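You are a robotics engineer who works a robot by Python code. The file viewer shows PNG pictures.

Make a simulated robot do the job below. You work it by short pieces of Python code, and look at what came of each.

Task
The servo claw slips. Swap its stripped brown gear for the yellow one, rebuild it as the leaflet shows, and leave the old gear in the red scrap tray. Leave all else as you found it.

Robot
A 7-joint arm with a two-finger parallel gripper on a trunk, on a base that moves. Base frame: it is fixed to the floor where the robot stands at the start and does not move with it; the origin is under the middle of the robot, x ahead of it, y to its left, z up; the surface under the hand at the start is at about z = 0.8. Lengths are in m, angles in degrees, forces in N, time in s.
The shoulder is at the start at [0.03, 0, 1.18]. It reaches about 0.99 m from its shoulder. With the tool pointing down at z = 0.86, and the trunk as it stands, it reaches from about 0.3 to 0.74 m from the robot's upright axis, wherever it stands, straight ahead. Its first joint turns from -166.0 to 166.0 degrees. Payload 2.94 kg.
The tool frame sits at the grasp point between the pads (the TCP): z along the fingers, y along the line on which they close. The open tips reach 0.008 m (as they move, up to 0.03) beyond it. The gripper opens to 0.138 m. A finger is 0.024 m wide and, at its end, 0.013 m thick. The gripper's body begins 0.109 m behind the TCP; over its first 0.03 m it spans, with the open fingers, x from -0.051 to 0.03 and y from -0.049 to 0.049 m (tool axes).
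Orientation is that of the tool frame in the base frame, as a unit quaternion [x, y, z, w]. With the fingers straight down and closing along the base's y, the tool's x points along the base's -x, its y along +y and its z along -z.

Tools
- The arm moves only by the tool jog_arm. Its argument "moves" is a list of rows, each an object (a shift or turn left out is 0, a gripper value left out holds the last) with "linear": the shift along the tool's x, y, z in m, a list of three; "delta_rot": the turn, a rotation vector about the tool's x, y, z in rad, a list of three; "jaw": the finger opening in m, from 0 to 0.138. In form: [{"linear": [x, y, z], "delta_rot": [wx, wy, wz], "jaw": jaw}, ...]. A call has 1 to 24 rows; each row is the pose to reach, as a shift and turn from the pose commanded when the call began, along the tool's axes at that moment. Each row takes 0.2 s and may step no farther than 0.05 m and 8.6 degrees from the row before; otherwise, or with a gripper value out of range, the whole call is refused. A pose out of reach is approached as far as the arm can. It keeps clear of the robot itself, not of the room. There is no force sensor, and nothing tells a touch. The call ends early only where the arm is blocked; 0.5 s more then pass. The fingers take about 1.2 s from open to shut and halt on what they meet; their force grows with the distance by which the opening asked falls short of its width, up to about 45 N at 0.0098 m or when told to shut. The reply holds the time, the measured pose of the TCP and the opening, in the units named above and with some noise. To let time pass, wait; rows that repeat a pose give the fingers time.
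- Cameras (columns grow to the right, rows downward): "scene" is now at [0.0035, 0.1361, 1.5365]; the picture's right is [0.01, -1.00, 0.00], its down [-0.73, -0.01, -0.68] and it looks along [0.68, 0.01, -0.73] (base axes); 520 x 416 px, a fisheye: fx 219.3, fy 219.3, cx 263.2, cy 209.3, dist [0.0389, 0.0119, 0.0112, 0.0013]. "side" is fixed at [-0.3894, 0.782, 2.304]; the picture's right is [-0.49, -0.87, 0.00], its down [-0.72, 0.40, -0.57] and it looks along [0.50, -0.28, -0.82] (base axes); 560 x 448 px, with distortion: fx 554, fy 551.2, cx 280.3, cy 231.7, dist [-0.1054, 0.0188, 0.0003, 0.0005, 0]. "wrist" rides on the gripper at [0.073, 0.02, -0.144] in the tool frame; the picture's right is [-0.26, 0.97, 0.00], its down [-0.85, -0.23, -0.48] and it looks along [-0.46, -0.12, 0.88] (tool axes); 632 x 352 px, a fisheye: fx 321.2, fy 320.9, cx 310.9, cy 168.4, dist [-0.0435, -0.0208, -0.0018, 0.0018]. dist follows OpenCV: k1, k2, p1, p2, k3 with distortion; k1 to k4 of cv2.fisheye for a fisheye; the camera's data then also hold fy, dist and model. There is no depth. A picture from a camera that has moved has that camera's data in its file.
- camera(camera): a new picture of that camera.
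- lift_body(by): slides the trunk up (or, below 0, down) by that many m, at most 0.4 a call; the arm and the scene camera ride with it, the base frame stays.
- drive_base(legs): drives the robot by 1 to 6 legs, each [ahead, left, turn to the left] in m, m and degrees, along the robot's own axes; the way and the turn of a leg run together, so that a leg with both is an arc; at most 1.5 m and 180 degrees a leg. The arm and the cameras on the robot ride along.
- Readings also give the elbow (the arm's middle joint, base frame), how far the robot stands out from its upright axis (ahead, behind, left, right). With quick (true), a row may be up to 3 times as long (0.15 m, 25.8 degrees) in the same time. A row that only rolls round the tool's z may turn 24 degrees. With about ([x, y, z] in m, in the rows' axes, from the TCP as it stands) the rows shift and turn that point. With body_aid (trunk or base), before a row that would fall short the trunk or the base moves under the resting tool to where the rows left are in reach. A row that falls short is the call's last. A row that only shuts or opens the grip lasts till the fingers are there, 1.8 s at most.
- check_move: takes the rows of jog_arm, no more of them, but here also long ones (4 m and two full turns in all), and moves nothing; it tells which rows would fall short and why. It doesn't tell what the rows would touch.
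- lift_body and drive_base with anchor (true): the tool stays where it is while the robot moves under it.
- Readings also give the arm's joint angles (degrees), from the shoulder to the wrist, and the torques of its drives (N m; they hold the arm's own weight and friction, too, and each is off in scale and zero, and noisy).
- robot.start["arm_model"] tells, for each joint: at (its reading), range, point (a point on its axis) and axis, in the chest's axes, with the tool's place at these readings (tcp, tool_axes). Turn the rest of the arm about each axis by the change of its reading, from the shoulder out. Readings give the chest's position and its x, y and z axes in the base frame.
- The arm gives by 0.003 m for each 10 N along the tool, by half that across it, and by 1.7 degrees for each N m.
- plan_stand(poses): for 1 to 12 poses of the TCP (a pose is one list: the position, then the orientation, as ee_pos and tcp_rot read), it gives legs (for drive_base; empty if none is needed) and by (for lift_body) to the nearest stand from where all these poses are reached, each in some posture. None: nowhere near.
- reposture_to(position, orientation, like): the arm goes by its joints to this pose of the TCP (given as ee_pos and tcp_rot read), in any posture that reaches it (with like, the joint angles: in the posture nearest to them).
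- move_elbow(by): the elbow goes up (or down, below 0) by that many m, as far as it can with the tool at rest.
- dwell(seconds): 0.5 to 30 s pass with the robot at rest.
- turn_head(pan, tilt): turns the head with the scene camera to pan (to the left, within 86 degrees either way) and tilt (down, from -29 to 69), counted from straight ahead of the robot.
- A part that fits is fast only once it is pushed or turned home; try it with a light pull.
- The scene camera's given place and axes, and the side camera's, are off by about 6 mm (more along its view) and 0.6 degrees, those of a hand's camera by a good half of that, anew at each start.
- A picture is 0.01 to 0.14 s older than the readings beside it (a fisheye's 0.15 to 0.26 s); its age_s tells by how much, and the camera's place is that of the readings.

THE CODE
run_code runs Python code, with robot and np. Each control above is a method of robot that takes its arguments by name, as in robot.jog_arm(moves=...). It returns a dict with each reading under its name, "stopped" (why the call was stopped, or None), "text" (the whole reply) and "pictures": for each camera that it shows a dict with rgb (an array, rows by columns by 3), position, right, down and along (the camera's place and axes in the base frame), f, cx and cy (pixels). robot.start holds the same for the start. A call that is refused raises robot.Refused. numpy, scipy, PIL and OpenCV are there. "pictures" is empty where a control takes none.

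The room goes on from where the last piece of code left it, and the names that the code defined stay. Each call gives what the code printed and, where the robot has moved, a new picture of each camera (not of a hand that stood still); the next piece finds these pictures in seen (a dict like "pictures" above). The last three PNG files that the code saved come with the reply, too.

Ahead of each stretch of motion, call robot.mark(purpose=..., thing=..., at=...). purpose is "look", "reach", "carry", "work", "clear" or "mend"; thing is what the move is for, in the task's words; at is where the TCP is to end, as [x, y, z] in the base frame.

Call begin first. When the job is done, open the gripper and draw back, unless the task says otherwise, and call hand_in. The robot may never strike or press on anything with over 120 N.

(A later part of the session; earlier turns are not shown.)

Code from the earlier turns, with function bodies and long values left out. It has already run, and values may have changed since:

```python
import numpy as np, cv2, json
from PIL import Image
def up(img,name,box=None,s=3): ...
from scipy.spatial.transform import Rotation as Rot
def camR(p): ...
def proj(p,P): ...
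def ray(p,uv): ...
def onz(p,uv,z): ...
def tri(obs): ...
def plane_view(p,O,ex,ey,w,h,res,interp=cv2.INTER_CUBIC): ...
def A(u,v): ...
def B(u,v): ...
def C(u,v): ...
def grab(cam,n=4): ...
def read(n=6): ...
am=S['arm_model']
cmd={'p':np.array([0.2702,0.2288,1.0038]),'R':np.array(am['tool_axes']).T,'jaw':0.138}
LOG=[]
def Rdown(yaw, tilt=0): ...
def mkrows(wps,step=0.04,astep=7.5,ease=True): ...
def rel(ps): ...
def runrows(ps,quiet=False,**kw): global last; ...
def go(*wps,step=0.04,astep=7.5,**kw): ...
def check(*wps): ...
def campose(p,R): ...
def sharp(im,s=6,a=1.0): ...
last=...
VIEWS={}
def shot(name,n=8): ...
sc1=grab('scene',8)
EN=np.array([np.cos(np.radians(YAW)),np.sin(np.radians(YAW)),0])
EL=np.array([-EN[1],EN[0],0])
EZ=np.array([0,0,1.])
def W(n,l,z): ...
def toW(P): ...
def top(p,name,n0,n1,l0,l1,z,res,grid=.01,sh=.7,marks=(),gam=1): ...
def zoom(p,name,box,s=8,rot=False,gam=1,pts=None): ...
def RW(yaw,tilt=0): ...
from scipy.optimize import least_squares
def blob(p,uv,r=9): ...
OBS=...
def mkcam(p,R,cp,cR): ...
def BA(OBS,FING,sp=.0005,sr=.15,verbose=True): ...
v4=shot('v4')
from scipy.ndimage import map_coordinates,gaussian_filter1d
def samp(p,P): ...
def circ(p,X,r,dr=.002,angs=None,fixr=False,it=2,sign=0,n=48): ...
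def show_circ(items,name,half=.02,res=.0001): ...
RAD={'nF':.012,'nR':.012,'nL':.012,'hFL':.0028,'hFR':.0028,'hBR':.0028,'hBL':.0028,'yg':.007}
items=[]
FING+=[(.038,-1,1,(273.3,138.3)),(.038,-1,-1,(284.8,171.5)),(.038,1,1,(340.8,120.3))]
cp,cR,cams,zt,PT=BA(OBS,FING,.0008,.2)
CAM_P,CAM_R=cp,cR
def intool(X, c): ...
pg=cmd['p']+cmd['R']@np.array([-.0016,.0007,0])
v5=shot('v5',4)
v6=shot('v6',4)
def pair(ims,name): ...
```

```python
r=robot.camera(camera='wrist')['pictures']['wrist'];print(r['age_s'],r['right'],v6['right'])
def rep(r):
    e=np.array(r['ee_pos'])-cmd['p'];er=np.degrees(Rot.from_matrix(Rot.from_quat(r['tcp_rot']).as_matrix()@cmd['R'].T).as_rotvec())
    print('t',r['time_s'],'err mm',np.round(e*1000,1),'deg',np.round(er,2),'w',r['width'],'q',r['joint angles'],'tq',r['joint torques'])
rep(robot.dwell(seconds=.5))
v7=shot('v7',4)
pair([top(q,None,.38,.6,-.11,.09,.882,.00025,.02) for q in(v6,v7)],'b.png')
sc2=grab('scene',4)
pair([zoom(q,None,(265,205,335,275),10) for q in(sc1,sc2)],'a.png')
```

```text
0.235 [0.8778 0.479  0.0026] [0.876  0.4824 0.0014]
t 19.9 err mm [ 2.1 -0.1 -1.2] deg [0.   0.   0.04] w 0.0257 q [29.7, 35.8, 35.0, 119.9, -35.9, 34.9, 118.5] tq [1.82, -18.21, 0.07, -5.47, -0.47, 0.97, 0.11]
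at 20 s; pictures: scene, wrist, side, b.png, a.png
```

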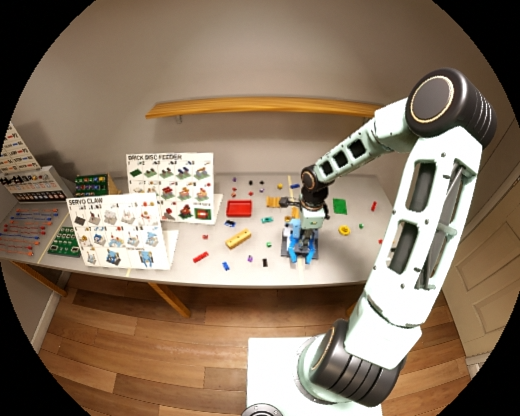

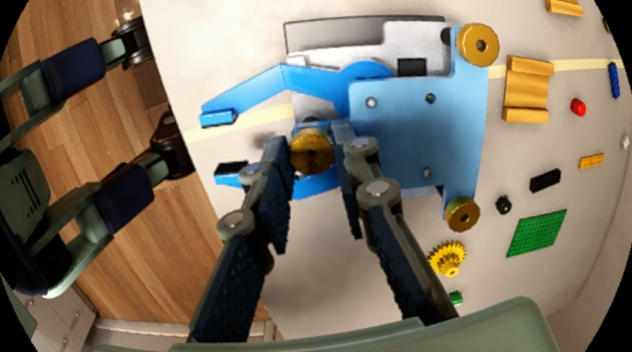

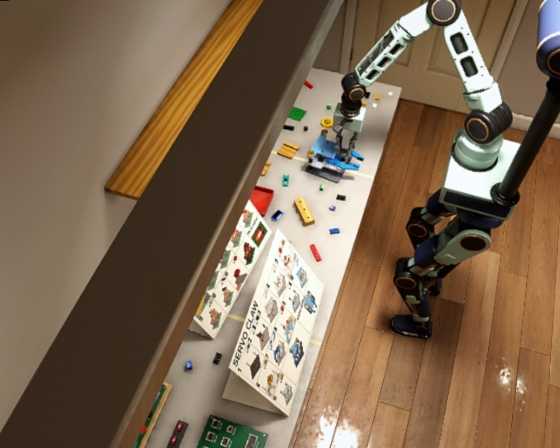

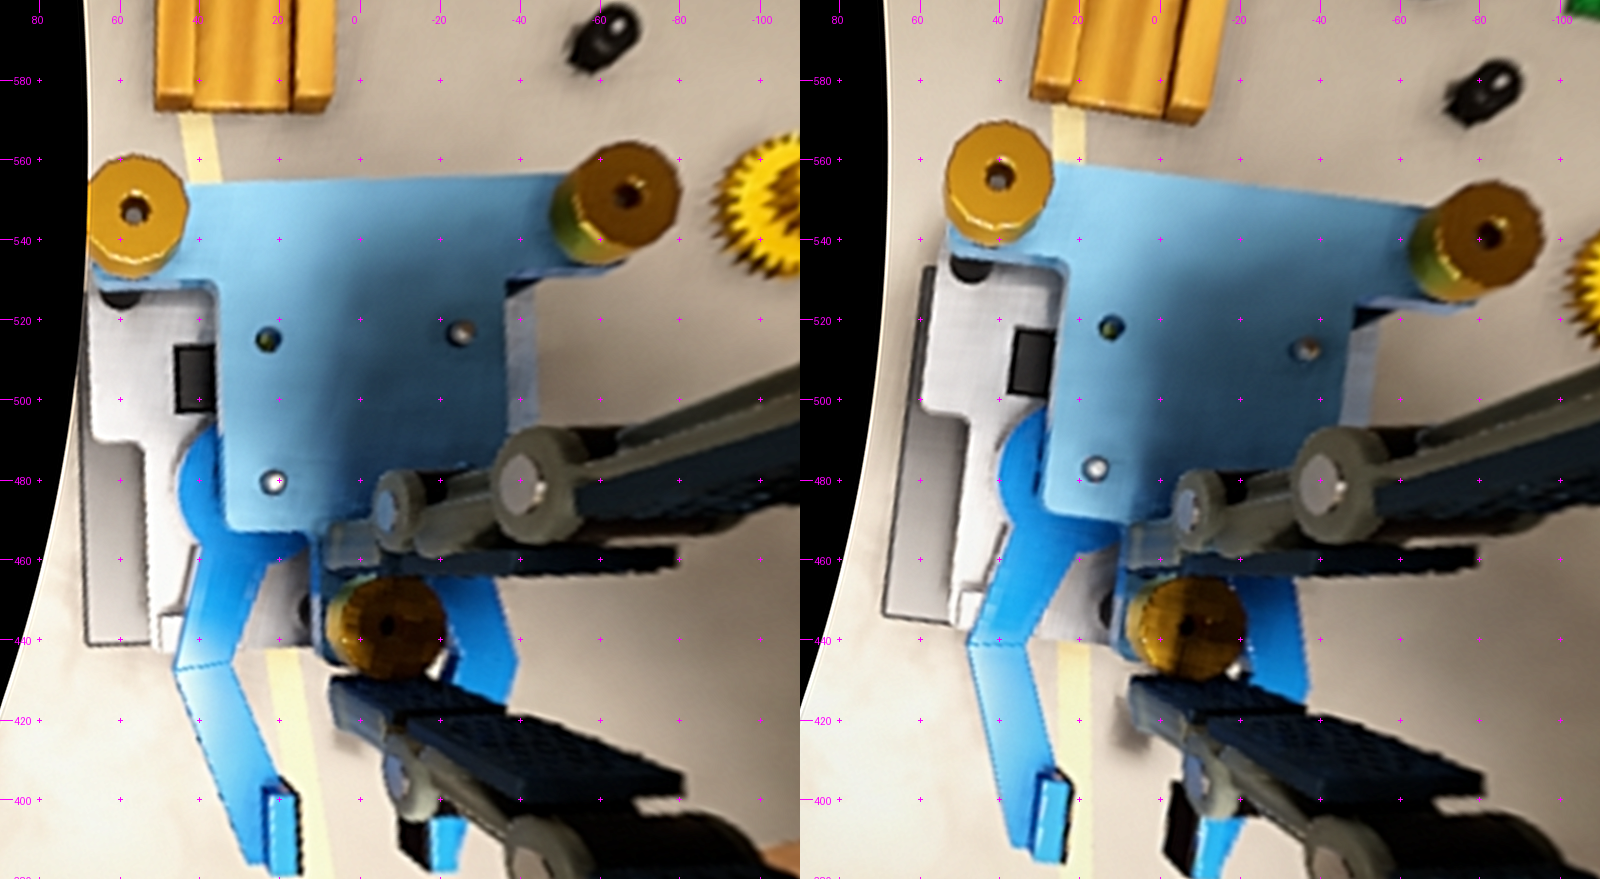

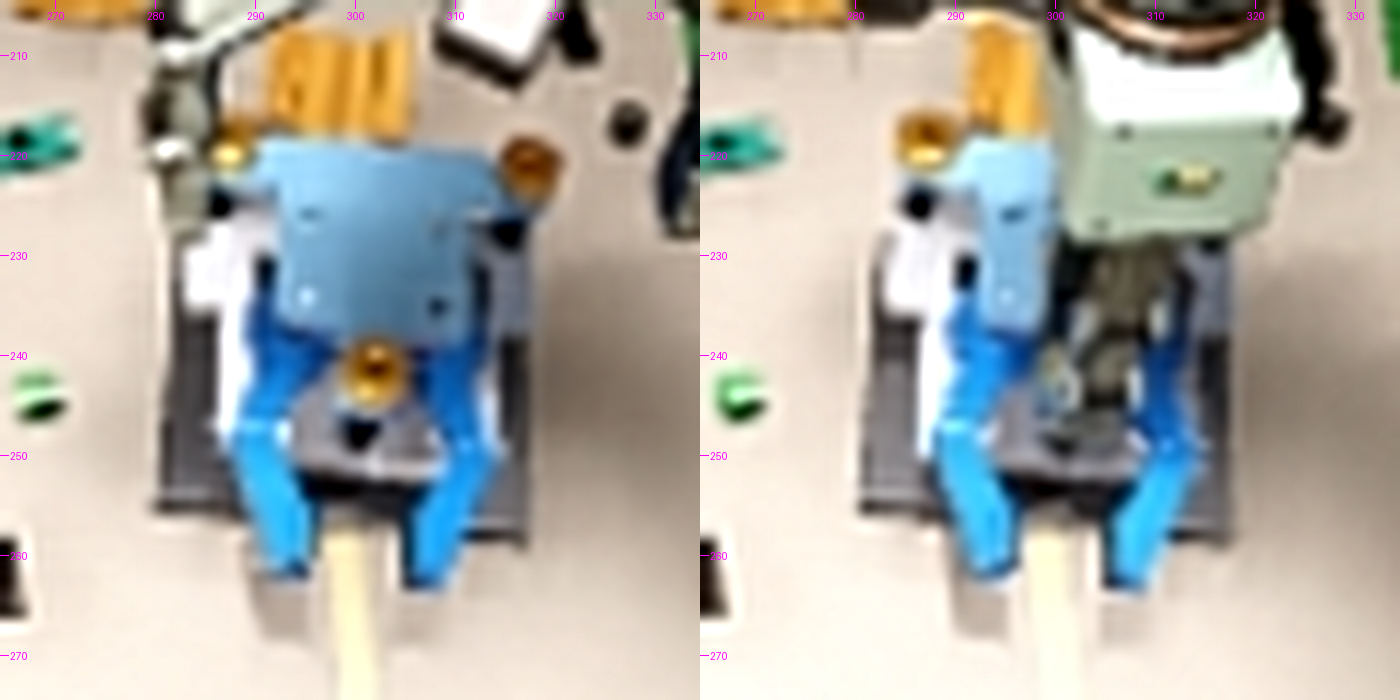

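```python
def rollrows(y0,y1,dz=0,jaw=None,stepd=23.5,p=None):
    n=int(np.ceil(abs(y1-y0)/stepd));p=cmd['p'].copy() if p is None else p;j=cmd['jaw'] if jaw is None else jaw
    return [(p+EZ*dz*i/n,RW(y0+(y1-y0)*i/n),j) for i in range(1,n+1)]
rows=rollrows(-88,194,.0015)
print(robot.check_move(moves=rel(rows))['text'])
try:
    runrows(rows)
    rep(robot.dwell(seconds=.5));v8=shot('v8',4)
    pair([zoom(q,None,(265,110,365,200),8,gam=.7) for q in(v7,v8)],'a.png')
except robot.Refused as e: print('refused',e)
```

```text
would fall short: row 8, 9 (row 8: joint 7 at its end (1 is at the shoulder); short by 0.002 m and 27.0 degrees; another posture of the arm reaches the last pose; with body_aid the robot looks for a place from which the rows are in reach)
t 22.7 pos [0.6535, -0.0611, 0.9135] err mm [ 0.5 -1.6 -1.2] deg [-0.15  0.05 -0.01] w 0.0257 q [56.4, 67.3, 76.0, 119.8, -75.8, 67.3, -136.3] tq [1.82, -19.66, 5.97, -5.17, -1.06, 0.13, 0.11] stopped None
t 23.2 err mm [ 0.5 -1.6 -1.2] deg [-0.15  0.05 -0.01] w 0.0257 q [56.4, 67.3, 76.0, 119.8, -75.8, 67.3, -136.3] tq [1.92, -20.35, 5.64, -5.06, -1.14, 0.13, 0.1]
at 23 s; pictures: scene, wrist, side, a.png
```

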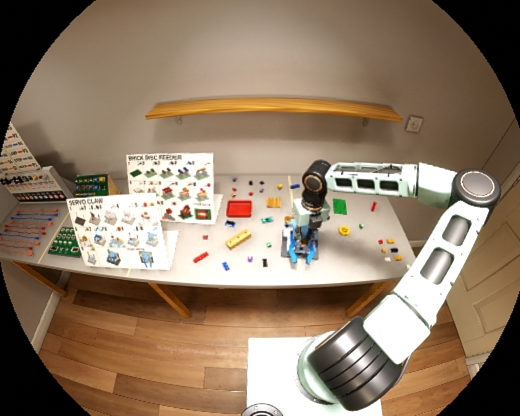

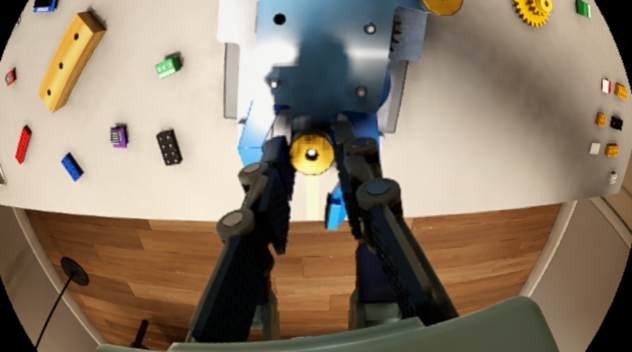

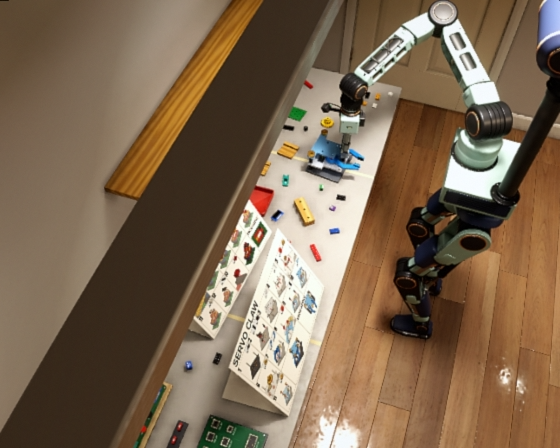

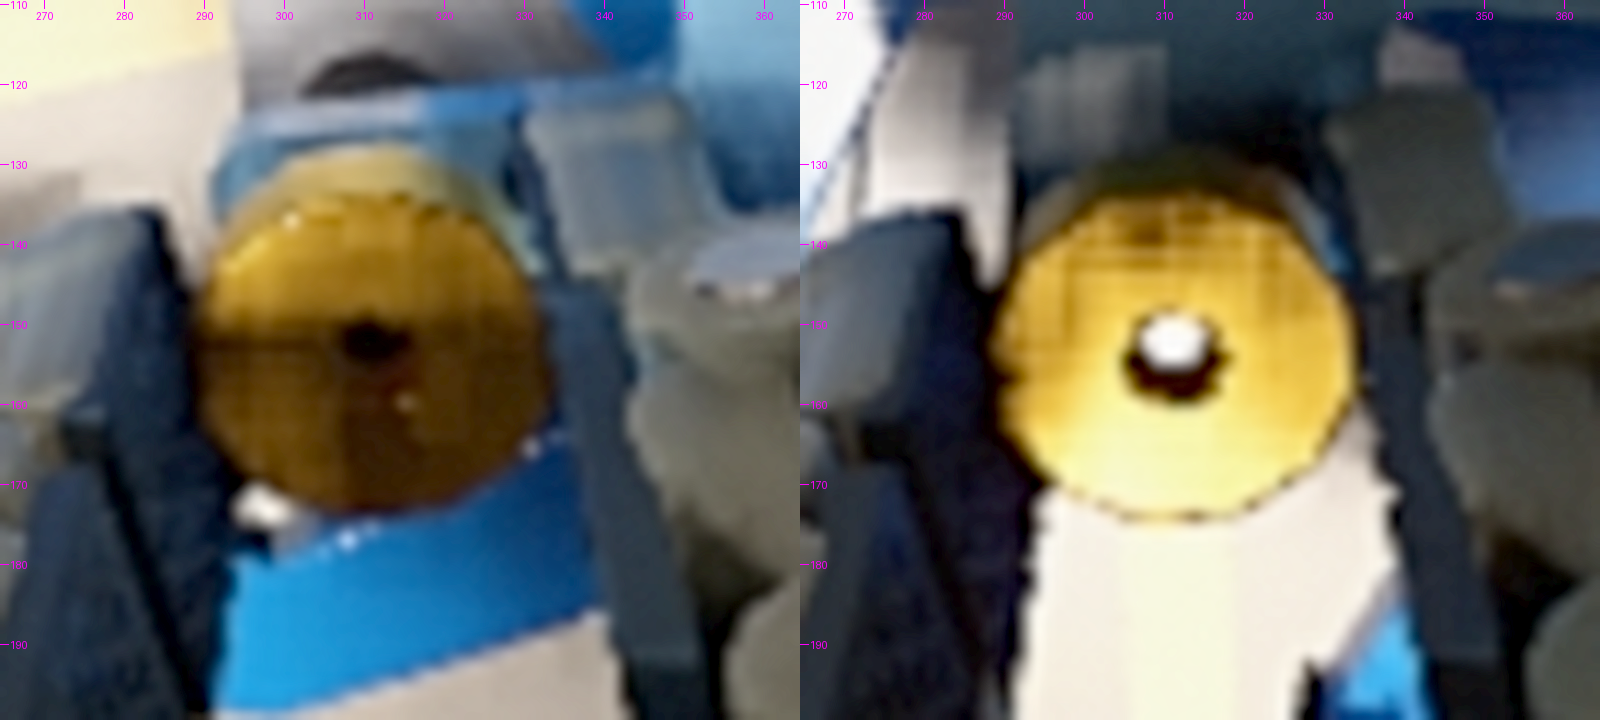

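```python
def addobs(k,names,tol=3):
    vv=VIEWS[k];out={}
    for n in names:
        uv=proj(vv,PT[n])[0]
        try:
            if n[0]=='n' or n in('hBL','hFL','hFR','hBR'):
                r={'n':.0124,'h':.0016}[n[0]] if n!='hBL' else .003
                X,rr,e=circ(vv,PT[n],r,.0025 if n[0]=='n' else .0016,fixr=True,sign=-1 if r==.0016 else 0,it=4);u=proj(vv,X)[0]
            elif n=='yg': u=proj(vv,circ(vv,PT[n],.0025,.002,sign=1,it=4,fixr=True)[0])[0]
            else: u=np.array(blob(vv,uv,23 if n.startswith('bb') else 12 if n=='led' else 8))
            out[n]=u
        except Exception as e: print(n,'fail')
    print(k,{n:np.round(u-proj(vv,PT[n])[0],1).tolist() for n,u in out.items()})
    return out
for k,nm in(('v7',['nR','nL','hFL','hBL','hBR','yg','led','bb2']),('v8',['hFL','hFR','hBL','hBR','bb','or1','black','white'])):
    for n,u in addobs(k,nm).items(): OBS[n][k]=tuple(u)
cp,cR,cams,zt,PT=BA(OBS,FING,.0008,.2)
CAM_P,CAM_R=cp,cR
for k in cams: VIEWS[k].update(cams[k])
for q in(v7,v8):
    c=campose(np.zeros(3),np.diag([-1.,1,-1]));c['rgb']=q['rgb']
    X,r,e=circ(c,[0,0,-.0195],.0124,.002,it=3);print(X*1e3,r,e,proj(c,X))
    X=tri([(q,proj(c,X)[0]),(dict(q,position=W(*toW(PT['nF'])[:2],2),right=[1,0,0],down=[0,-1,0],along=[0,0,-1]),(q['cx'],q['cy']))]);print(toW(X[0]),X[1])
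```

```text
v7 {'nR': [0.6, 1.1], 'nL': [-1.3, 1.5], 'hFL': [-0.8, 2.7], 'hBL': [-0.9, 1.6], 'hBR': [-1.3, 2.1], 'yg': [1.1, 0.8], 'led': [0.5, 0.0], 'bb2': [0.2, -0.7]}
v8 {'hFL': [0.7, 3.2], 'hFR': [1.6, 1.9], 'hBL': [-0.1, 2.9], 'hBR': [0.8, 0.9], 'bb': [0.4, 2.5], 'or1': [1.4, -1.0], 'black': [1.4, -1.5], 'white': [2.4, -1.1]}
cam d mm [ 1.2101 -0.1261  4.5172] +- [0.5184 0.4783 1.1197] deg [ 0.0349  0.1721 -0.4206] +- [0.1181 0.1596 0.1673] tips {0.038: np.float64(0.02839460115591324), 0.05: np.float64(0.02812657493614843), 0.09: np.float64(0.02396927077673257), 0.138: np.float64(0.007641653521021533)} 0.011527015658010857
v1 [ 0.54 -0.46 -0.42] [-0.17 -0.04 -0.34]
v2 [ 0.13 -1.03  0.34] [-0.    0.08  0.64]
v3 [ 0.17 -0.61  0.65] [-0.15 -0.06  0.55]
v4 [-0.69  0.55  0.47] [ 0.07 -0.09  0.03]
v7 [-0.32  0.83 -0.21] [ 0.09 -0.01 -0.21]
v8 [ 0.12  0.66 -0.93] [ 0.01  0.07 -0.24]
nF [444.6  -1.5 894.6] [0.1, 0.1, 0.1, 0.2]
nR [535.6 -71.  893.6] [0.3, 0.2, 0.2, 0.3, 0.4]
nL [550.6  42.6 893.5] [0.1, 0.2, 0.1]
hFL [482.7  17.4 884.7] [0.1, 0.4, 0.1, 0.2, 0.2, 0.4]
hFR [476.7 -29.8 884. ] [0.1, 0.7, 0.3, 0.2]
hBR [512.  -34.6 883. ] [0.5, 0.5, 0.7, 0.6, 1.0, 0.6]
hBL [518.1  13.2 883.3] [0.3, 0.3, 0.2, 0.2, 0.5]
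yg [ 557.7 -207.1  828.6] [0.2, 0.3, 0.1, 0.2]
g1 [ 652.6 -249.3  798.3] [0.2, 0.2, 0.3]
g2 [ 661.9 -185.1  799.2] [0.1, 0.1, 0.0]
g3 [ 758.7 -201.8  797.2] [0.3, 0.2]
g4 [ 746.  -262.6  800.4] [0.1, 0.1]
base_FL [440.   69.8 808.1] [0.5, 0.5, 0.4, 0.3]
white [ 408.7 -367.5  801.4] [0.4, 0.1, 0.8, 0.2, 0.5]
black [ 449.  -416.2  802.9] [0.1, 0.1, 0.3, 0.1, 0.1]
or1 [ 449.6 -363.   802.7] [0.0, 0.1, 0.1, 0.1, 0.1]
or2 [ 495.4 -415.3  801.6] [0.2, 0.2, 0.1, 0.1]
led [ 626.6 -146.5  807.3] [0.2, 0.2, 0.1, 0.3, 0.1]
bb [412.8 128.6 804. ] [0.1, 0.2, 0.1, 0.4]
bb2 [ 692.2 -134.2  803.2] [0.2, 0.1, 0.2]
[[-0.2, 0.3], [-0.1, -0.2], [0.5, -0.2], [0.1, -1.1], [0.4, -0.4], [0.4, 0.4], [-0.0, 0.5], [0.2, -0.6], [0.3, 0.4], [-0.3, 0.3], [0.3, -0.8], [0.6, 0.4], [-1.8, 0.8]]
[  0.2203  -0.2879 -19.5   ] 0.012383972254857262 0.19837469489534817 [[310.8258 154.4764]]
[ 0.4446 -0.0015  0.894 ] [0.0, 0.0]
[  0.8306  -0.2014 -19.5   ] 0.012449934831245926 0.17658651628849723 [[311.2659 155.4082]]
[ 0.4446 -0.0018  0.8951] [0.2, 0.2]
at 23 s; pictures: none, as the robot has not moved
```

```python
print(toW(cmd['p']))
NF=toW(PT['nF'])[:2]
def settle(): return robot.dwell(seconds=.5)
def stroke(nl,zg,y0,y1,dz,jo=.033,jc=.016,ycur=None):
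    # open, wind back to y0 at height zg, grip, turn to y1 while rising dz
    p0=cmd['p'].copy();p1=W(*nl,zg)
    n=int(np.ceil(abs(ycur-y0)/23.9))
    rows=[(p0,cmd['R'],jo)]+[(p0+(p1-p0)*i/n,RW(ycur+(y0-ycur)*i/n),jo) for i in range(1,n+1)]+[(p1,RW(y0),jo),(p1,RW(y0),jc)]
    r=runrows(rows)
    if r['stopped']: return r
    return runrows(rollrows(y0,y1,dz,stepd=23.9))
def locate(vv,names,apply=True,w=None,sp=.001,sr=.2):
    o=addobs(vv,names) if isinstance(vv,str) and not isinstance(names,dict) else names
    q=VIEWS[vv];X=np.array([PT[n] for n in o]);U=np.array(list(o.values()))
    def cam(x): return mkcam(q['tp']+x[:3],Rot.from_rotvec(x[3:]).as_matrix()@q['tR'],CAM_P,CAM_R)
    s=least_squares(lambda x:np.concatenate([((proj(cam(x),X)-U)/.4).ravel(),x[:3]/sp,x[3:]/np.radians([.1,.1,sr])]),np.zeros(6),loss='soft_l1',x_scale=.001)
    print(vv,'hand off (n,l,z) mm',(np.array([s.x[:3]@EN,s.x[:3]@EL,s.x[2]])*1e3).round(2),'deg',np.degrees(s.x[3:]).round(2),'res',np.abs(proj(cam(s.x),X)-U).max(1).round(1))
    if apply:q.update(cam(s.x));q['off']=s.x
    return s.x
robot.mark(purpose='work',thing='front thumb nut (unscrew)',at=list(W(*NF,.917)))
stroke(NF,.9146,-138,218,.0028,ycur=194)
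rep(settle());v9=shot('v9',4)
locate('v9',['hFL','hFR','hBR','bb'])
pair([zoom(q,None,(265,110,365,200),8,gam=.7) for q in(v8,v9)],'a.png')
```

```text
[ 0.4445 -0.0024  0.9147]
t 27.8 pos [0.6542, -0.0604, 0.9158] err mm [ 1.7 -1.6  1.2] deg [-0.25 -0.07  0.04] w 0.0257 q [19.9, 32.6, 23.3, 119.7, -24.0, 32.4, 158.8] tq [1.07, -19.15, -0.02, -6.56, -0.36, -0.35, 0.11] stopped None
t 31.3 pos [0.6542, -0.0606, 0.9154] err mm [ 1.7 -1.8 -2. ] deg [-0.2  -0.47  0.22] w 0.0257 q [56.8, 68.7, 78.0, 120.0, -76.9, 69.8, -159.7] tq [-0.22, -17.15, 6.42, -3.28, -0.2, -1.11, 0.08] stopped None
t 31.8 err mm [ 1.7 -1.8 -2. ] deg [-0.2  -0.47  0.38] w 0.0257 q [56.8, 68.7, 78.1, 120.0, -76.9, 69.8, -159.7] tq [-0.42, -18.18, 6.26, -3.11, -0.11, -1.16, 0.09]
v9 {'hFL': [-0.6, 2.1], 'hFR': [0.6, 1.5], 'hBR': [-0.0, 0.7], 'bb': [-1.8, 1.0]}
v9 hand off (n,l,z) mm [ 0.44 -0.09 -1.8 ] deg [-0.04 -0.05 -0.06] res [0.8 0.6 0.4 0.6]
at 32 s; pictures: scene, wrist, side, a.png
```

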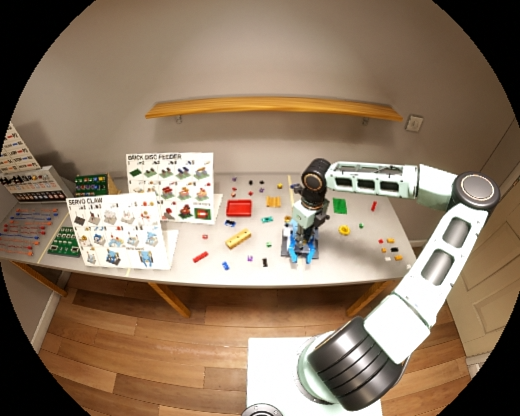

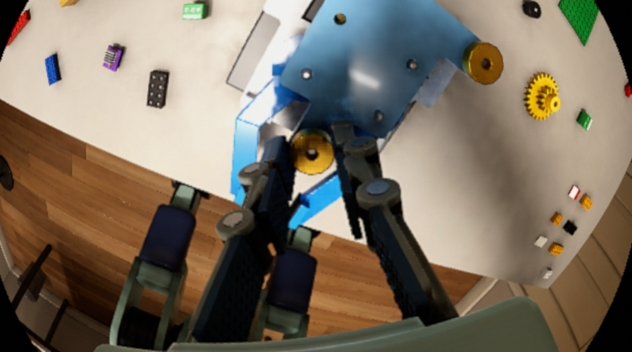

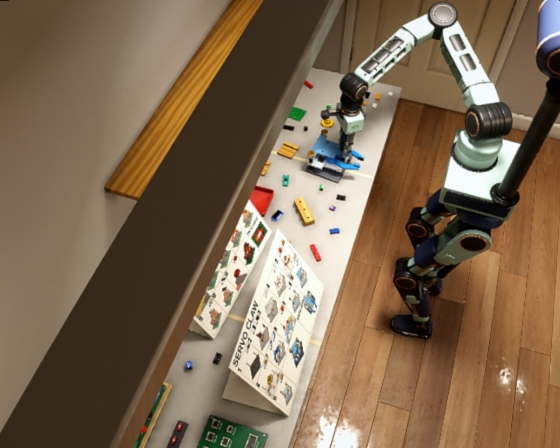

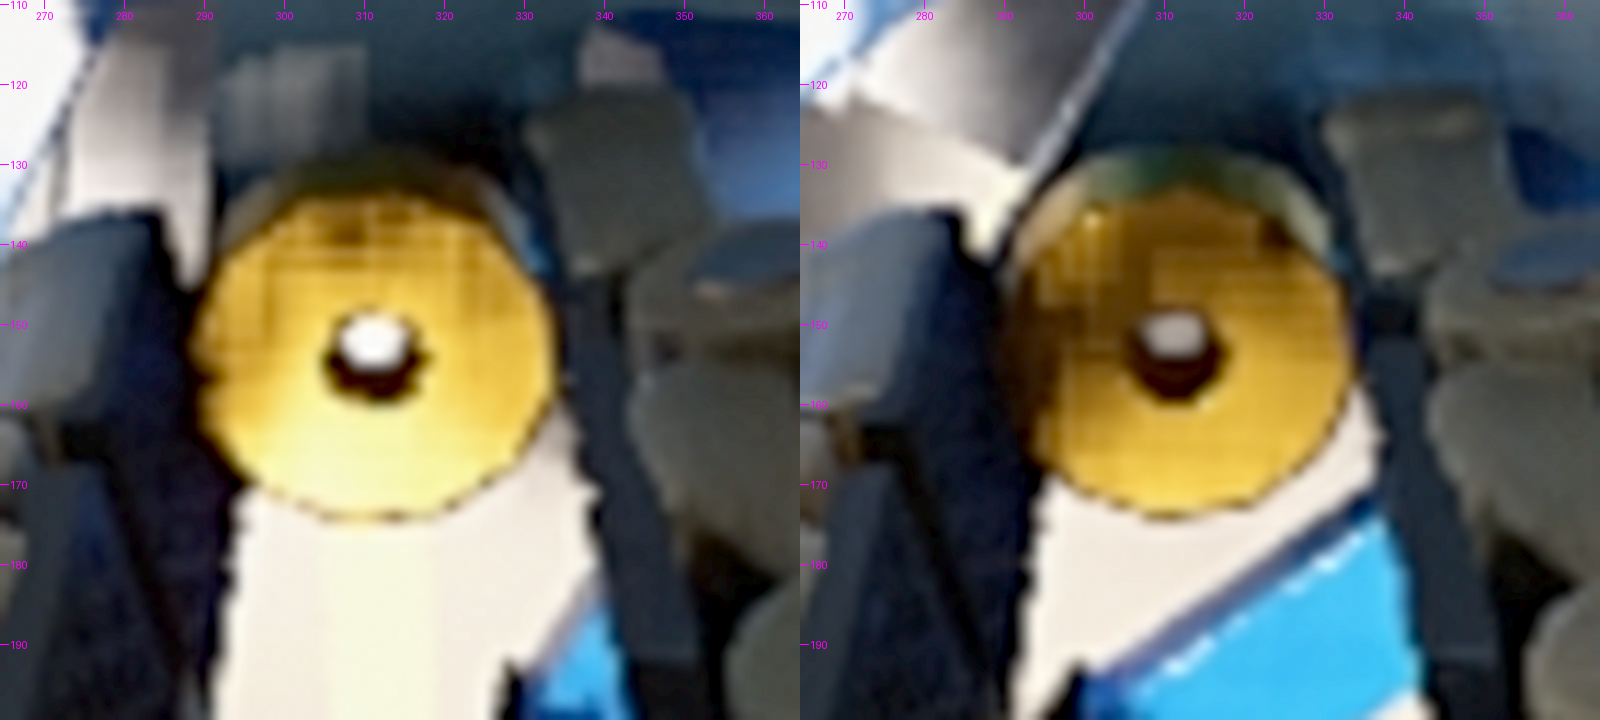

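```python
AP=np.array(am['point']);AX=np.array(am['axis']);AX/=np.linalg.norm(AX,axis=1)[:,None];AT=np.array(am['at'])
def fk(q):
    R=np.eye(3);t=np.zeros(3);P=[];Z=[];F=[]
    for i in range(7):
        p=R@AP[i]+t;z=R@AX[i];P.append(p);Z.append(z)
        D=Rot.from_rotvec(z*np.radians(q[i]-AT[i])).as_matrix();R=D@R;t=D@(t-p)+p;F.append((R,t))
    return R@np.array(am['tcp'])+t,R@np.array(am['tool_axes']).T,np.array(P),np.array(Z),F
def jac(q):
    x,R,P,Z,F=fk(q);return np.cross(Z,x+R@[0,0,.024]-P).T,Z.T
def greg(q):
    x,R,P,Z,F=fk(q);Y=np.zeros((7,7*4))
    for k in range(1,7):
        Rk,tk=F[k];pk=Rk@AP[k]+tk
        for i in range(k+1):
            Y[i,4*k]=Z[i]@np.cross(pk-P[i],[0,0,9.81])
            for c in range(3): Y[i,4*k+1+c]=Z[i]@np.cross(Rk[:,c],[0,0,9.81])*.1
    return np.hstack([Y,np.eye(7)*.3])
FREE=[([-30.9,8.9,13.4,133.1,-3.3,38.2,46.8],[0.47,-12.06,-0.71,-6.8,0.09,0.01,0.16]),
([-47.7,29.4,54.4,132.1,-83.6,35.8,104.1],[0.92,-13.98,1.62,-5.56,-0.57,0.05,0.21]),
([59.2,34.7,73.4,121.3,-41.3,55.6,37.3],[0.81,-12.51,2.67,-6.21,-0.04,-0.09,0.17]),
([59.3,34.4,73.5,121.5,-41.3,55.5,37.5],[0.61,-12.39,2.31,-6.42,-0.04,-0.03,0.17]),
([41.7,31.9,50.5,118.6,-35.0,45.3,92.3],[0.71,-14.95,1.46,-6.22,-0.09,-0.22,0.11]),
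([27.2,32.2,32.4,118.5,-28.7,37.0,146.8],[0.92,-18.02,1.13,-5.67,-0.01,-0.25,0.1]),
([22.1,33.3,26.2,119.9,-27.1,32.4,159.8],[0.95,-18.76,0.7,-5.4,-0.09,-0.22,0.12])]
SIG=np.array([.25,.35,.25,.25,.08,.08,.03])
def fitg():
    global GP
    A_=np.vstack([greg(q)/SIG[:,None] for q,t in FREE]);b=np.concatenate([np.array(t)/SIG for q,t in FREE])
    GP=np.linalg.solve(A_.T@A_+np.eye(35)/1.5**2,A_.T@b)
fitg()
def force(q,t):
    # force of the surroundings on the hand, in the chest axes (ahead,left,up)
    Jv,Jw=jac(q);d=np.array(t)-greg(q)@GP
    A_=np.hstack([Jv.T,Jw.T[:,2:3]]);x=np.linalg.lstsq(A_/SIG[:,None],-d/SIG,rcond=None)[0]
    return x.round(2)
for q,t in FREE: print(force(q,t))
print()
for q,t in[([20.7,32.9,24.2,119.9,-25.0,31.9,157.6],[1.73,-18.66,0.08,-5.89,-0.25,0.2,0.16]),([29.7,35.8,35.0,119.9,-35.9,34.9,118.5],[2.0,-18.1,0.2,-5.6,-0.53,0.82,0.09]),([56.4,67.3,76.0,119.8,-75.8,67.3,-136.3],[1.87,-20,5.8,-5.1,-1.1,0.13,0.1]),
 ([19.9,32.6,23.3,119.7,-24.0,32.4,158.8],[1.07,-19.15,-0.02,-6.56,-0.36,-0.35,0.11]),([56.8,68.7,78.0,120.0,-76.9,69.8,-159.7],[-0.32,-17.65,6.34,-3.2,-0.15,-1.13,0.085])]:
    print(force(q,t),fk(q)[0]*1e3)
```

```text
[ 0.68 -0.35 -1.2   0.01]
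[ 0.01 -0.08  0.11  0.01]
[-0.35  0.04  1.03  0.03]
[-0.29  0.18  1.09  0.03]
[-0.31  0.33  1.6  -0.02]
[ 0.29 -0.16 -0.98 -0.03]
[ 0.21  0.14 -1.66 -0.01]

[ 0.84  1.68 -2.85  0.03] [ 445.3334   -1.4524 -267.0882]
[ 1.64  3.71 -3.13 -0.06] [ 444.9955   -2.3783 -267.4628]
[-2.47  2.71 -3.14 -0.02] [ 444.7289   -2.2075 -267.9987]
[-0.95  1.21 -2.08 -0.03] [ 444.6627   -2.3975 -265.5651]
[-1.53 -2.68  0.28 -0.04] [ 444.7907   -1.5889 -262.7295]
at 32 s; pictures: none, as the robot has not moved
```

```python
for p,R,r in LOG:
    x=fk(r['joint angles'])[0]
    print((toW(p)*1e3).round(1),'read',(toW(r['ee_pos'])*1e3).round(1),'fk',(x*1e3).round(1),r['chest position'],r['trunk travel left (down, up)'],r['chest axes'][2],force(r['joint angles'],r['joint torques']))
pair([top(q,None,.38,.6,-.11,.09,.883,.00025,.02) for q in(v4,v9)],'b.png')
```

```text
[445.  -0. 975.] read [444.9  -1.3 975.2] fk [ 446.5   -0.5 -203.5] [0.3201, -0.3541, 1.1786] [-0.4, 0.054] [-0.0001, -0.0002, 1.0] [-0.31  0.33  1.6  -0.02]
[451.   -0.5 935. ] read [450.8  -1.8 936.3] fk [ 451.1   -1.6 -244.4] [0.3202, -0.3542, 1.1795] [-0.4, 0.054] [0.0, -0.0002, 1.0] [ 0.29 -0.16 -0.98 -0.03]
[445.2  -0.8 912.8] read [444.6  -0.9 914.2] fk [ 445.3    0.2 -266.9] [0.32, -0.3541, 1.1795] [-0.4, 0.054] [-0.0001, -0.0002, 1.0] [ 0.21  0.14 -1.66 -0.01]
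[444.5  -2.4 913.2] read [445.9  -3.8 911.9] fk [ 445.3   -1.5 -267.1] [0.3201, -0.3538, 1.1794] [-0.4, 0.054] [-0.0001, 0.0001, 1.0] [ 0.84  1.68 -2.85  0.03]
[444.5  -2.4 913.2] read [446.   -3.9 912. ] fk [ 445.8   -2.4 -266.8] [0.3203, -0.353, 1.1806] [-0.4, 0.054] [-0.0002, 0.0003, 1.0] [ 1.13  3.76 -2.69 -0.07]
[444.5  -2.4 914.7] read [443.8  -3.9 913.5] fk [ 444.7   -2.2 -268. ] [0.32, -0.355, 1.1821] [-0.4, 0.054] [-0.0001, 0.0003, 1.0] [-2.4   2.57 -3.31 -0.01]
[444.6  -1.5 914.6] read [444.8  -3.9 915.8] fk [ 444.7   -2.4 -265.6] [0.3196, -0.3549, 1.1799] [-0.4, 0.054] [-0.0001, 0.0, 1.0] [-0.95  1.21 -2.08 -0.03]
[444.6  -1.5 917.4] read [444.7  -4.  915.4] fk [ 444.8   -1.6 -262.7] [0.3194, -0.3544, 1.1788] [-0.4, 0.054] [0.0002, -0.0001, 1.0] [-1.66 -2.61  0.55 -0.04]
at 32 s; pictures: b.png
```

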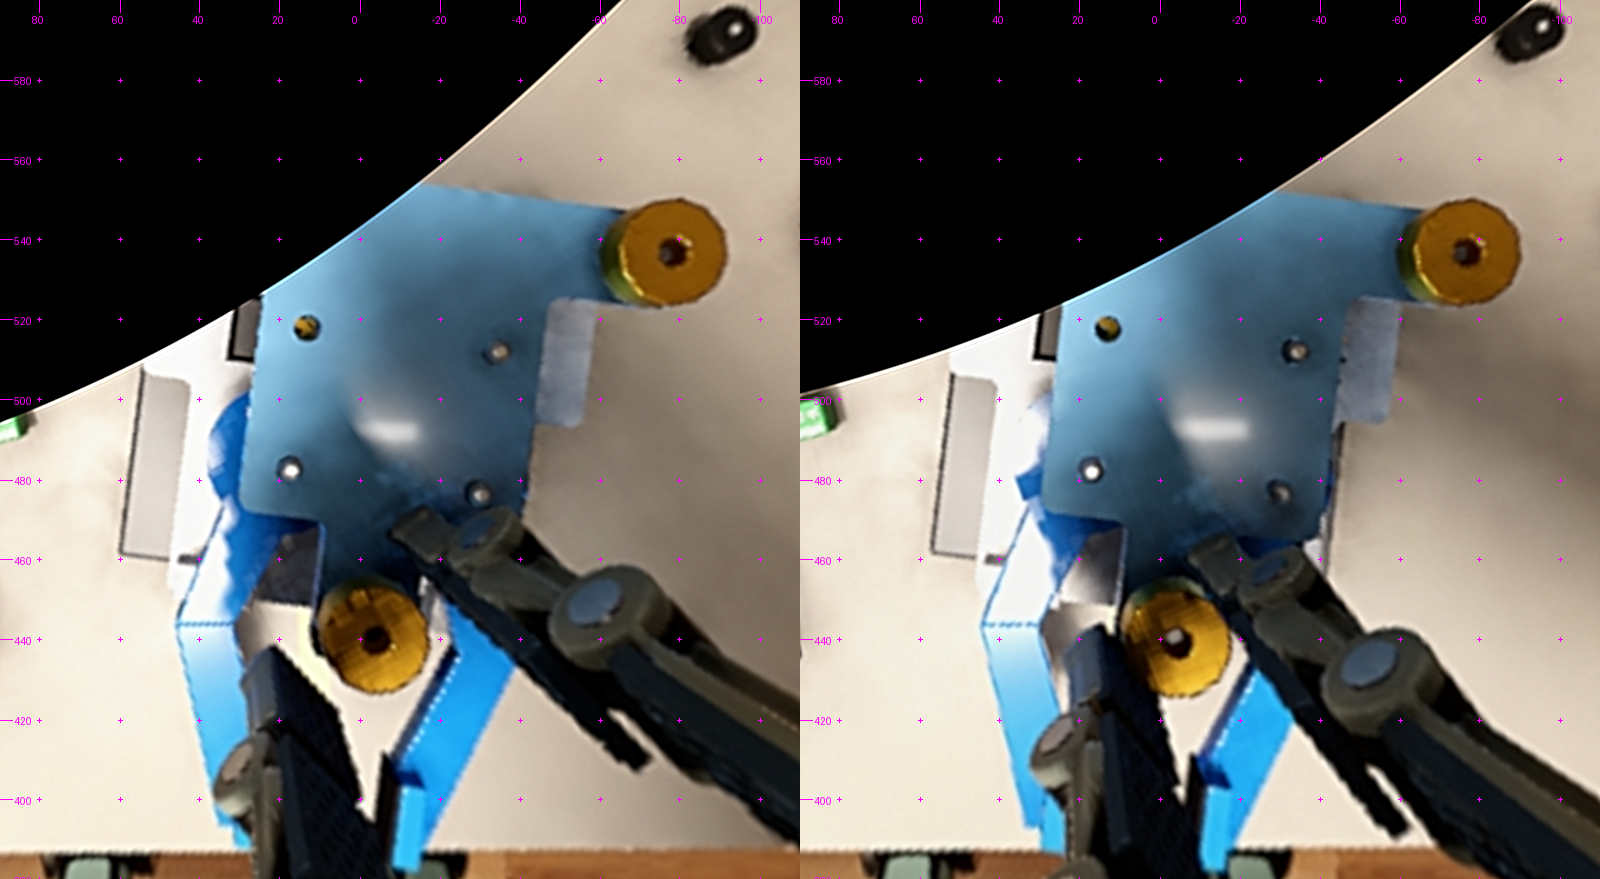

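```python
def rep(r):
    e=toW(r['ee_pos'])-toW(cmd['p']);er=np.degrees(Rot.from_matrix(Rot.from_quat(r['tcp_rot']).as_matrix()@cmd['R'].T).as_rotvec())
    z=fk(r['joint angles'])[0][2]+r['chest position'][2]
    print('t',r['time_s'],'cmd',(toW(cmd['p'])*1e3).round(1),'err',np.round(e*1000,1),'fkz %.1f'%((z-cmd['p'][2])*1e3),'deg',np.round(er,2),'w',r['width'],'q7',r['joint angles'][6],'F',force(r['joint angles'],r['joint torques']),r['stopped'] or '')
def runrows(ps,quiet=False,**kw):
    global last
    n=int(np.ceil(len(ps)/24));k=int(np.ceil(len(ps)/n))
    for i in range(0,len(ps),k):
        ch=ps[i:i+k]; r=robot.jog_arm(moves=rel(ch),**kw); last=r
        cmd['p'],cmd['R'],cmd['jaw']=ch[-1]
        LOG.append((cmd['p'].copy(),cmd['R'].copy(),r))
        if r['stopped'] or not quiet: rep(r)
        if r['stopped']:
            print(r['text']);return r
    return r
p=cmd['p']+EZ*.003
go((p,None),(p,None),(p,None))
v10=shot('v10',4)
locate('v10',['hFL','hFR','hBR','bb'],sp=.003)
pair([zoom(q,None,(265,110,365,200),8,gam=.7) for q in(v9,v10)],'a.png')
```

```text
t 32.4 cmd [444.6  -1.5 920.4] err [ 0.5 -2.5 -4.7] fkz -1.2 deg [-0.26 -0.22  0.06] w 0.0257 q7 -159.7 F [-0.04 -0.44 -6.28  0.06] 
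v10 {'hFL': [-0.6, 3.1], 'hFR': [1.3, 3.2], 'hBR': [1.8, 1.5], 'bb': [-3.0, 1.9]}
v10 hand off (n,l,z) mm [ 0.4  -0.13 -5.12] deg [-0.03 -0.03 -0.06] res [0.8 0.2 0.4 0.2]
at 32 s; pictures: scene, wrist, side, a.png
```

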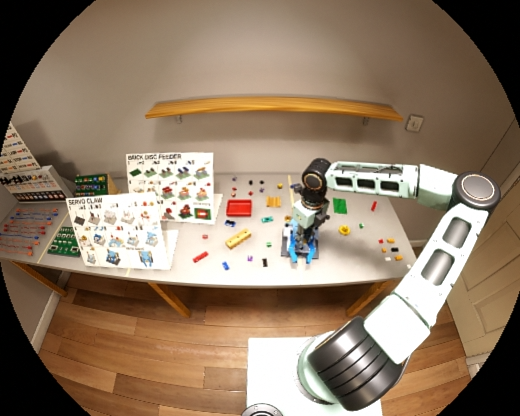

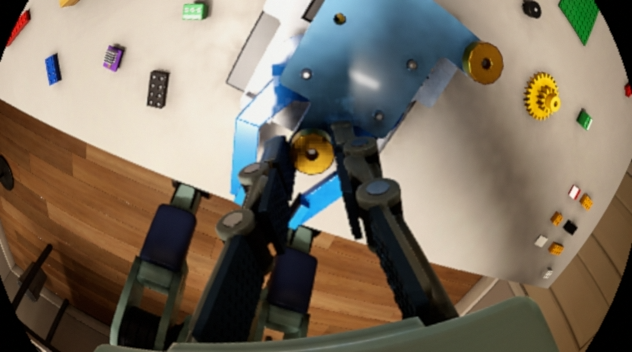

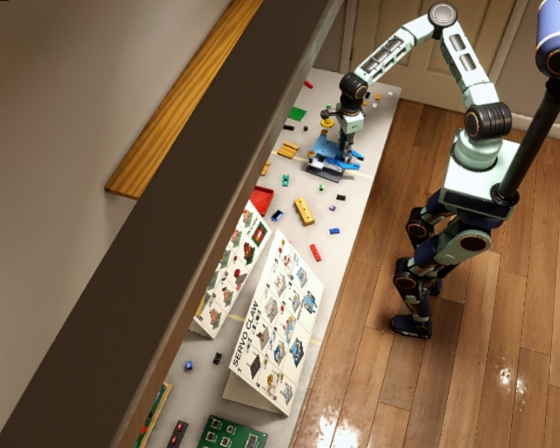

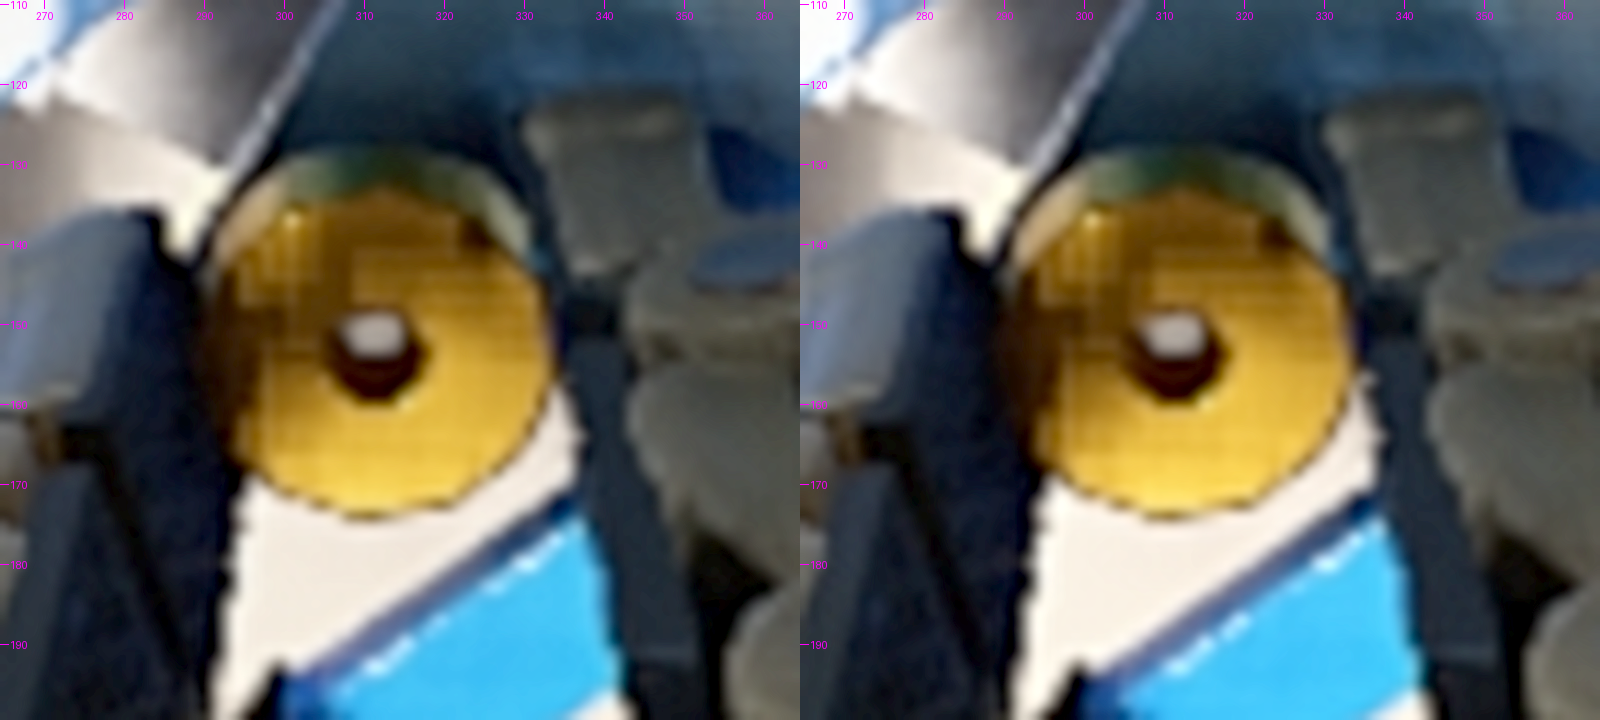

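```python
def stroke(nl,zg,y0,y1,dz,jo=.033,jc=.016,ycur=None,zrel=None):
    p0=cmd['p'].copy();p1=W(*nl,zg);rows=[]
    if zrel is not None: p0[2]=zrel;rows.append((p0,cmd['R'],cmd['jaw']))
    n=int(np.ceil(abs(ycur-y0)/23.9))
    rows+=[(p0,cmd['R'],jo)]+[(p0+(p1-p0)*i/n,RW(ycur+(y0-ycur)*i/n),jo) for i in range(1,n+1)]+[(p1,RW(y0),jc)]
    r=runrows(rows)
    if r['stopped']: return r
    return runrows(rollrows(y0,y1,dz,stepd=23.9))
zg=.9156;turns=(330+356)/360
for i in range(2):
    r=stroke(NF,zg,-138,218,.0045,ycur=218,zrel=zg);turns+=356/360
    ez=r['ee_pos'][2]-cmd['p'][2];print('turns',turns,'z',r['ee_pos'][2])
    if r['stopped'] or ez>-.0018: break
    zg+=.0009
rep(settle());v11=shot('v11',4)
locate('v11',['hFL','hFR','hBR','bb'],sp=.003)
pair([zoom(q,None,(265,110,365,200),8,gam=.7) for q in(v10,v11)],'a.png')
```

```text
t 37.1 cmd [444.6  -1.5 915.6] err [ 1. -0.  1.] fkz 2.9 deg [-0.24  0.09  0.04] w 0.0257 q7 158.6 F [ 1.2  -0.54 -2.29 -0.02] 
t 40.5 cmd [444.6  -1.5 920.1] err [ 1.6 -0.9 -1.3] fkz 0.3 deg [-0.01 -0.16 -0.19] w 0.0257 q7 -159.5 F [ 3.2   0.37 -6.95 -0.  ] 
turns 2.8944444444444444 z 0.9188
t 41.0 cmd [444.6  -1.5 920.1] err [ 1.6 -0.9 -1.3] fkz 0.3 deg [-0.01 -0.16 -0.03] w 0.0257 q7 -159.5 F [ 3.41  0.76 -6.84  0.08] 
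v11 {'hFL': [-0.4, 4.3], 'hFR': [3.5, -0.7], 'hBR': [1.0, 2.6], 'bb': [-1.4, 2.9]}
v11 hand off (n,l,z) mm [ 1.13  0.59 -3.03] deg [-0.01 -0.02 -0.27] res [1.  4.1 0.2 0.1]
at 41 s; pictures: scene, wrist, side, a.png
```

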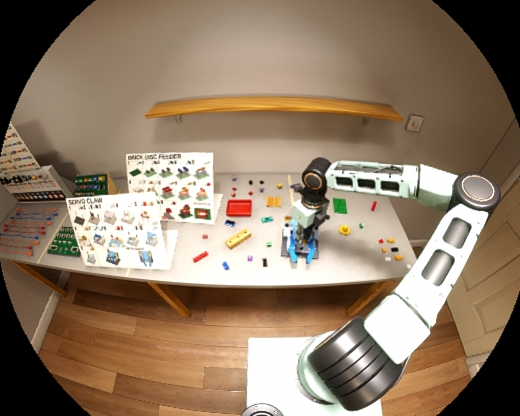

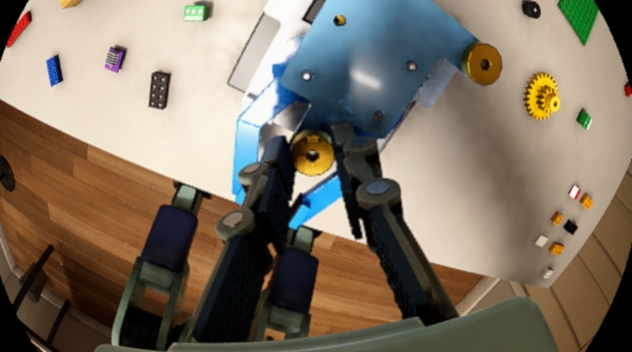

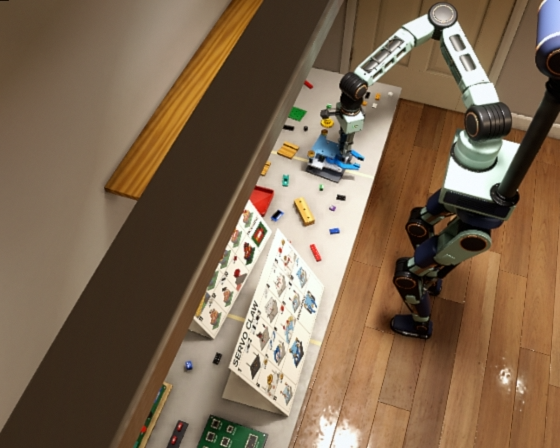

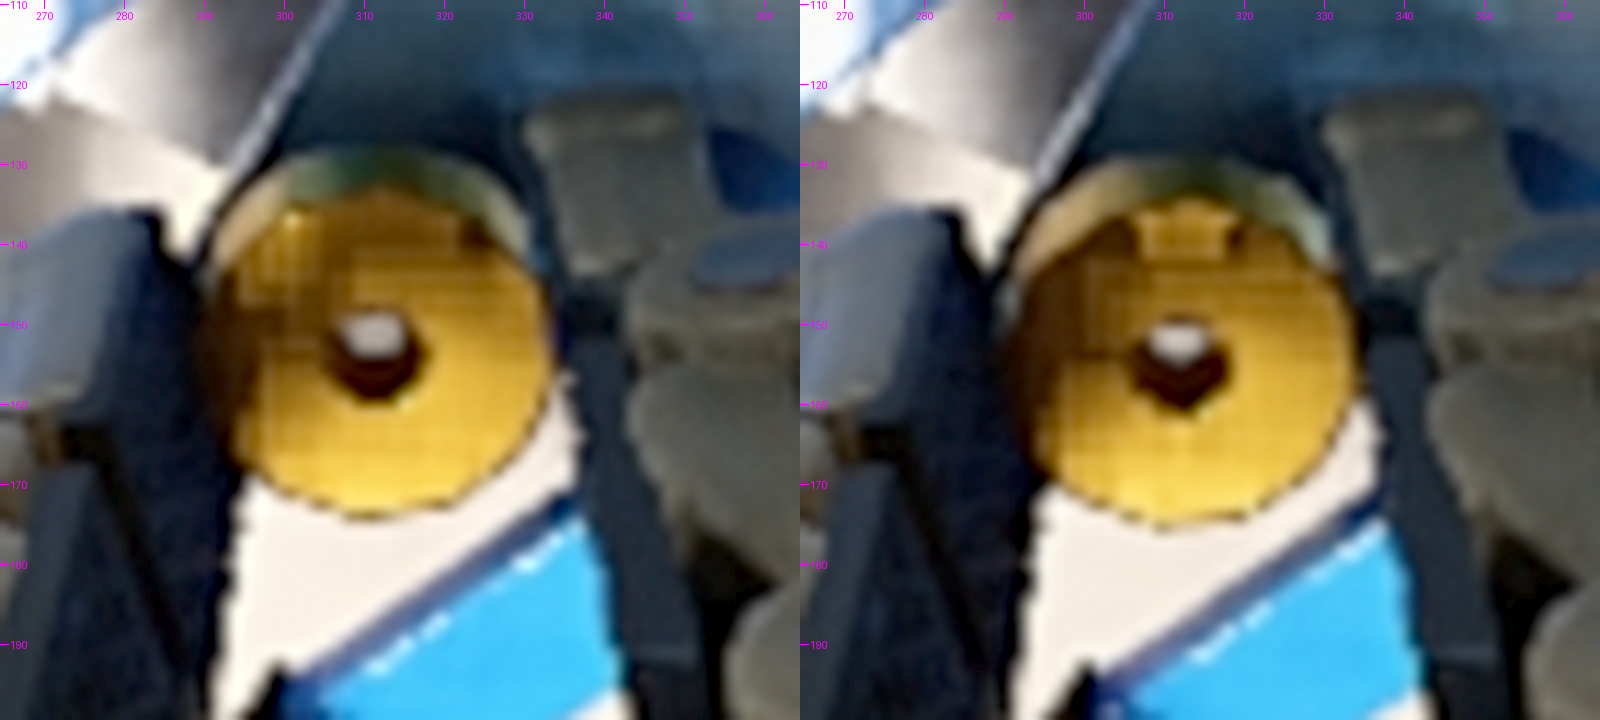

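```python
def Fz(r): return force(r['joint angles'],r['joint torques'])[2]
zg=.9166
for i in range(2):
    r=stroke(NF,zg,-138,218,.005,ycur=218,zrel=zg);turns+=356/360
    print('turns',turns,'z',r['ee_pos'][2])
    if r['stopped'] or Fz(r)>-3: break
    zg+=.0009
rep(settle());v12=shot('v12',4)
locate('v12',['hFL','hBR','bb','nR','yg'],sp=.003)
pair([zoom(q,None,(265,110,365,200),8,gam=.7) for q in(v11,v12)],'a.png')
```

```text
t 45.7 cmd [444.6  -1.5 916.6] err [-0.4 -1.6  1. ] fkz -0.3 deg [ 0.01  0.16 -0.29] w 0.0261 q7 158.5 F [ 1.29 -0.56 -2.03 -0.05] 
t 49.3 cmd [444.6  -1.5 921.6] err [ 0.6 -1.6 -1.8] fkz -2.9 deg [-0.34 -0.13 -0.03] w 0.0261 q7 -159.9 F [-1.52  0.81 -5.31 -0.02] 
turns 3.8833333333333333 z 0.9198
t 53.9 cmd [444.6  -1.5 917.5] err [ 0.3 -1.8  0.5] fkz -0.6 deg [0.01 0.16 0.04] w 0.0261 q7 157.9 F [ 0.48  0.92 -2.48 -0.03] 
t 57.4 cmd [444.6  -1.5 922.5] err [-0.2 -1.4  0.2] fkz -0.5 deg [ 0.16 -0.01  0.13] w 0.0261 q7 -160.0 F [ 0.57 -0.5   1.45  0.06] 
turns 4.872222222222222 z 0.9227
t 57.9 cmd [444.6  -1.5 922.5] err [-0.1 -1.4 -0.1] fkz -0.5 deg [ 0.09  0.07 -0.1 ] w 0.0261 q7 -159.9 F [0.83 0.03 0.96 0.03] 
v12 {'hFL': [-0.2, 2.0], 'hBR': [0.1, 0.5], 'bb': [0.4, 1.4], 'nR': [-0.1, -0.4], 'yg': [0.4, -0.8]}
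v12 hand off (n,l,z) mm [ 0.51  0.45 -0.13] deg [ 0.    0.03 -0.37] res [0.8 0.1 0.2 0.4 0.1]
at 58 s; pictures: scene, wrist, side, a.png
```

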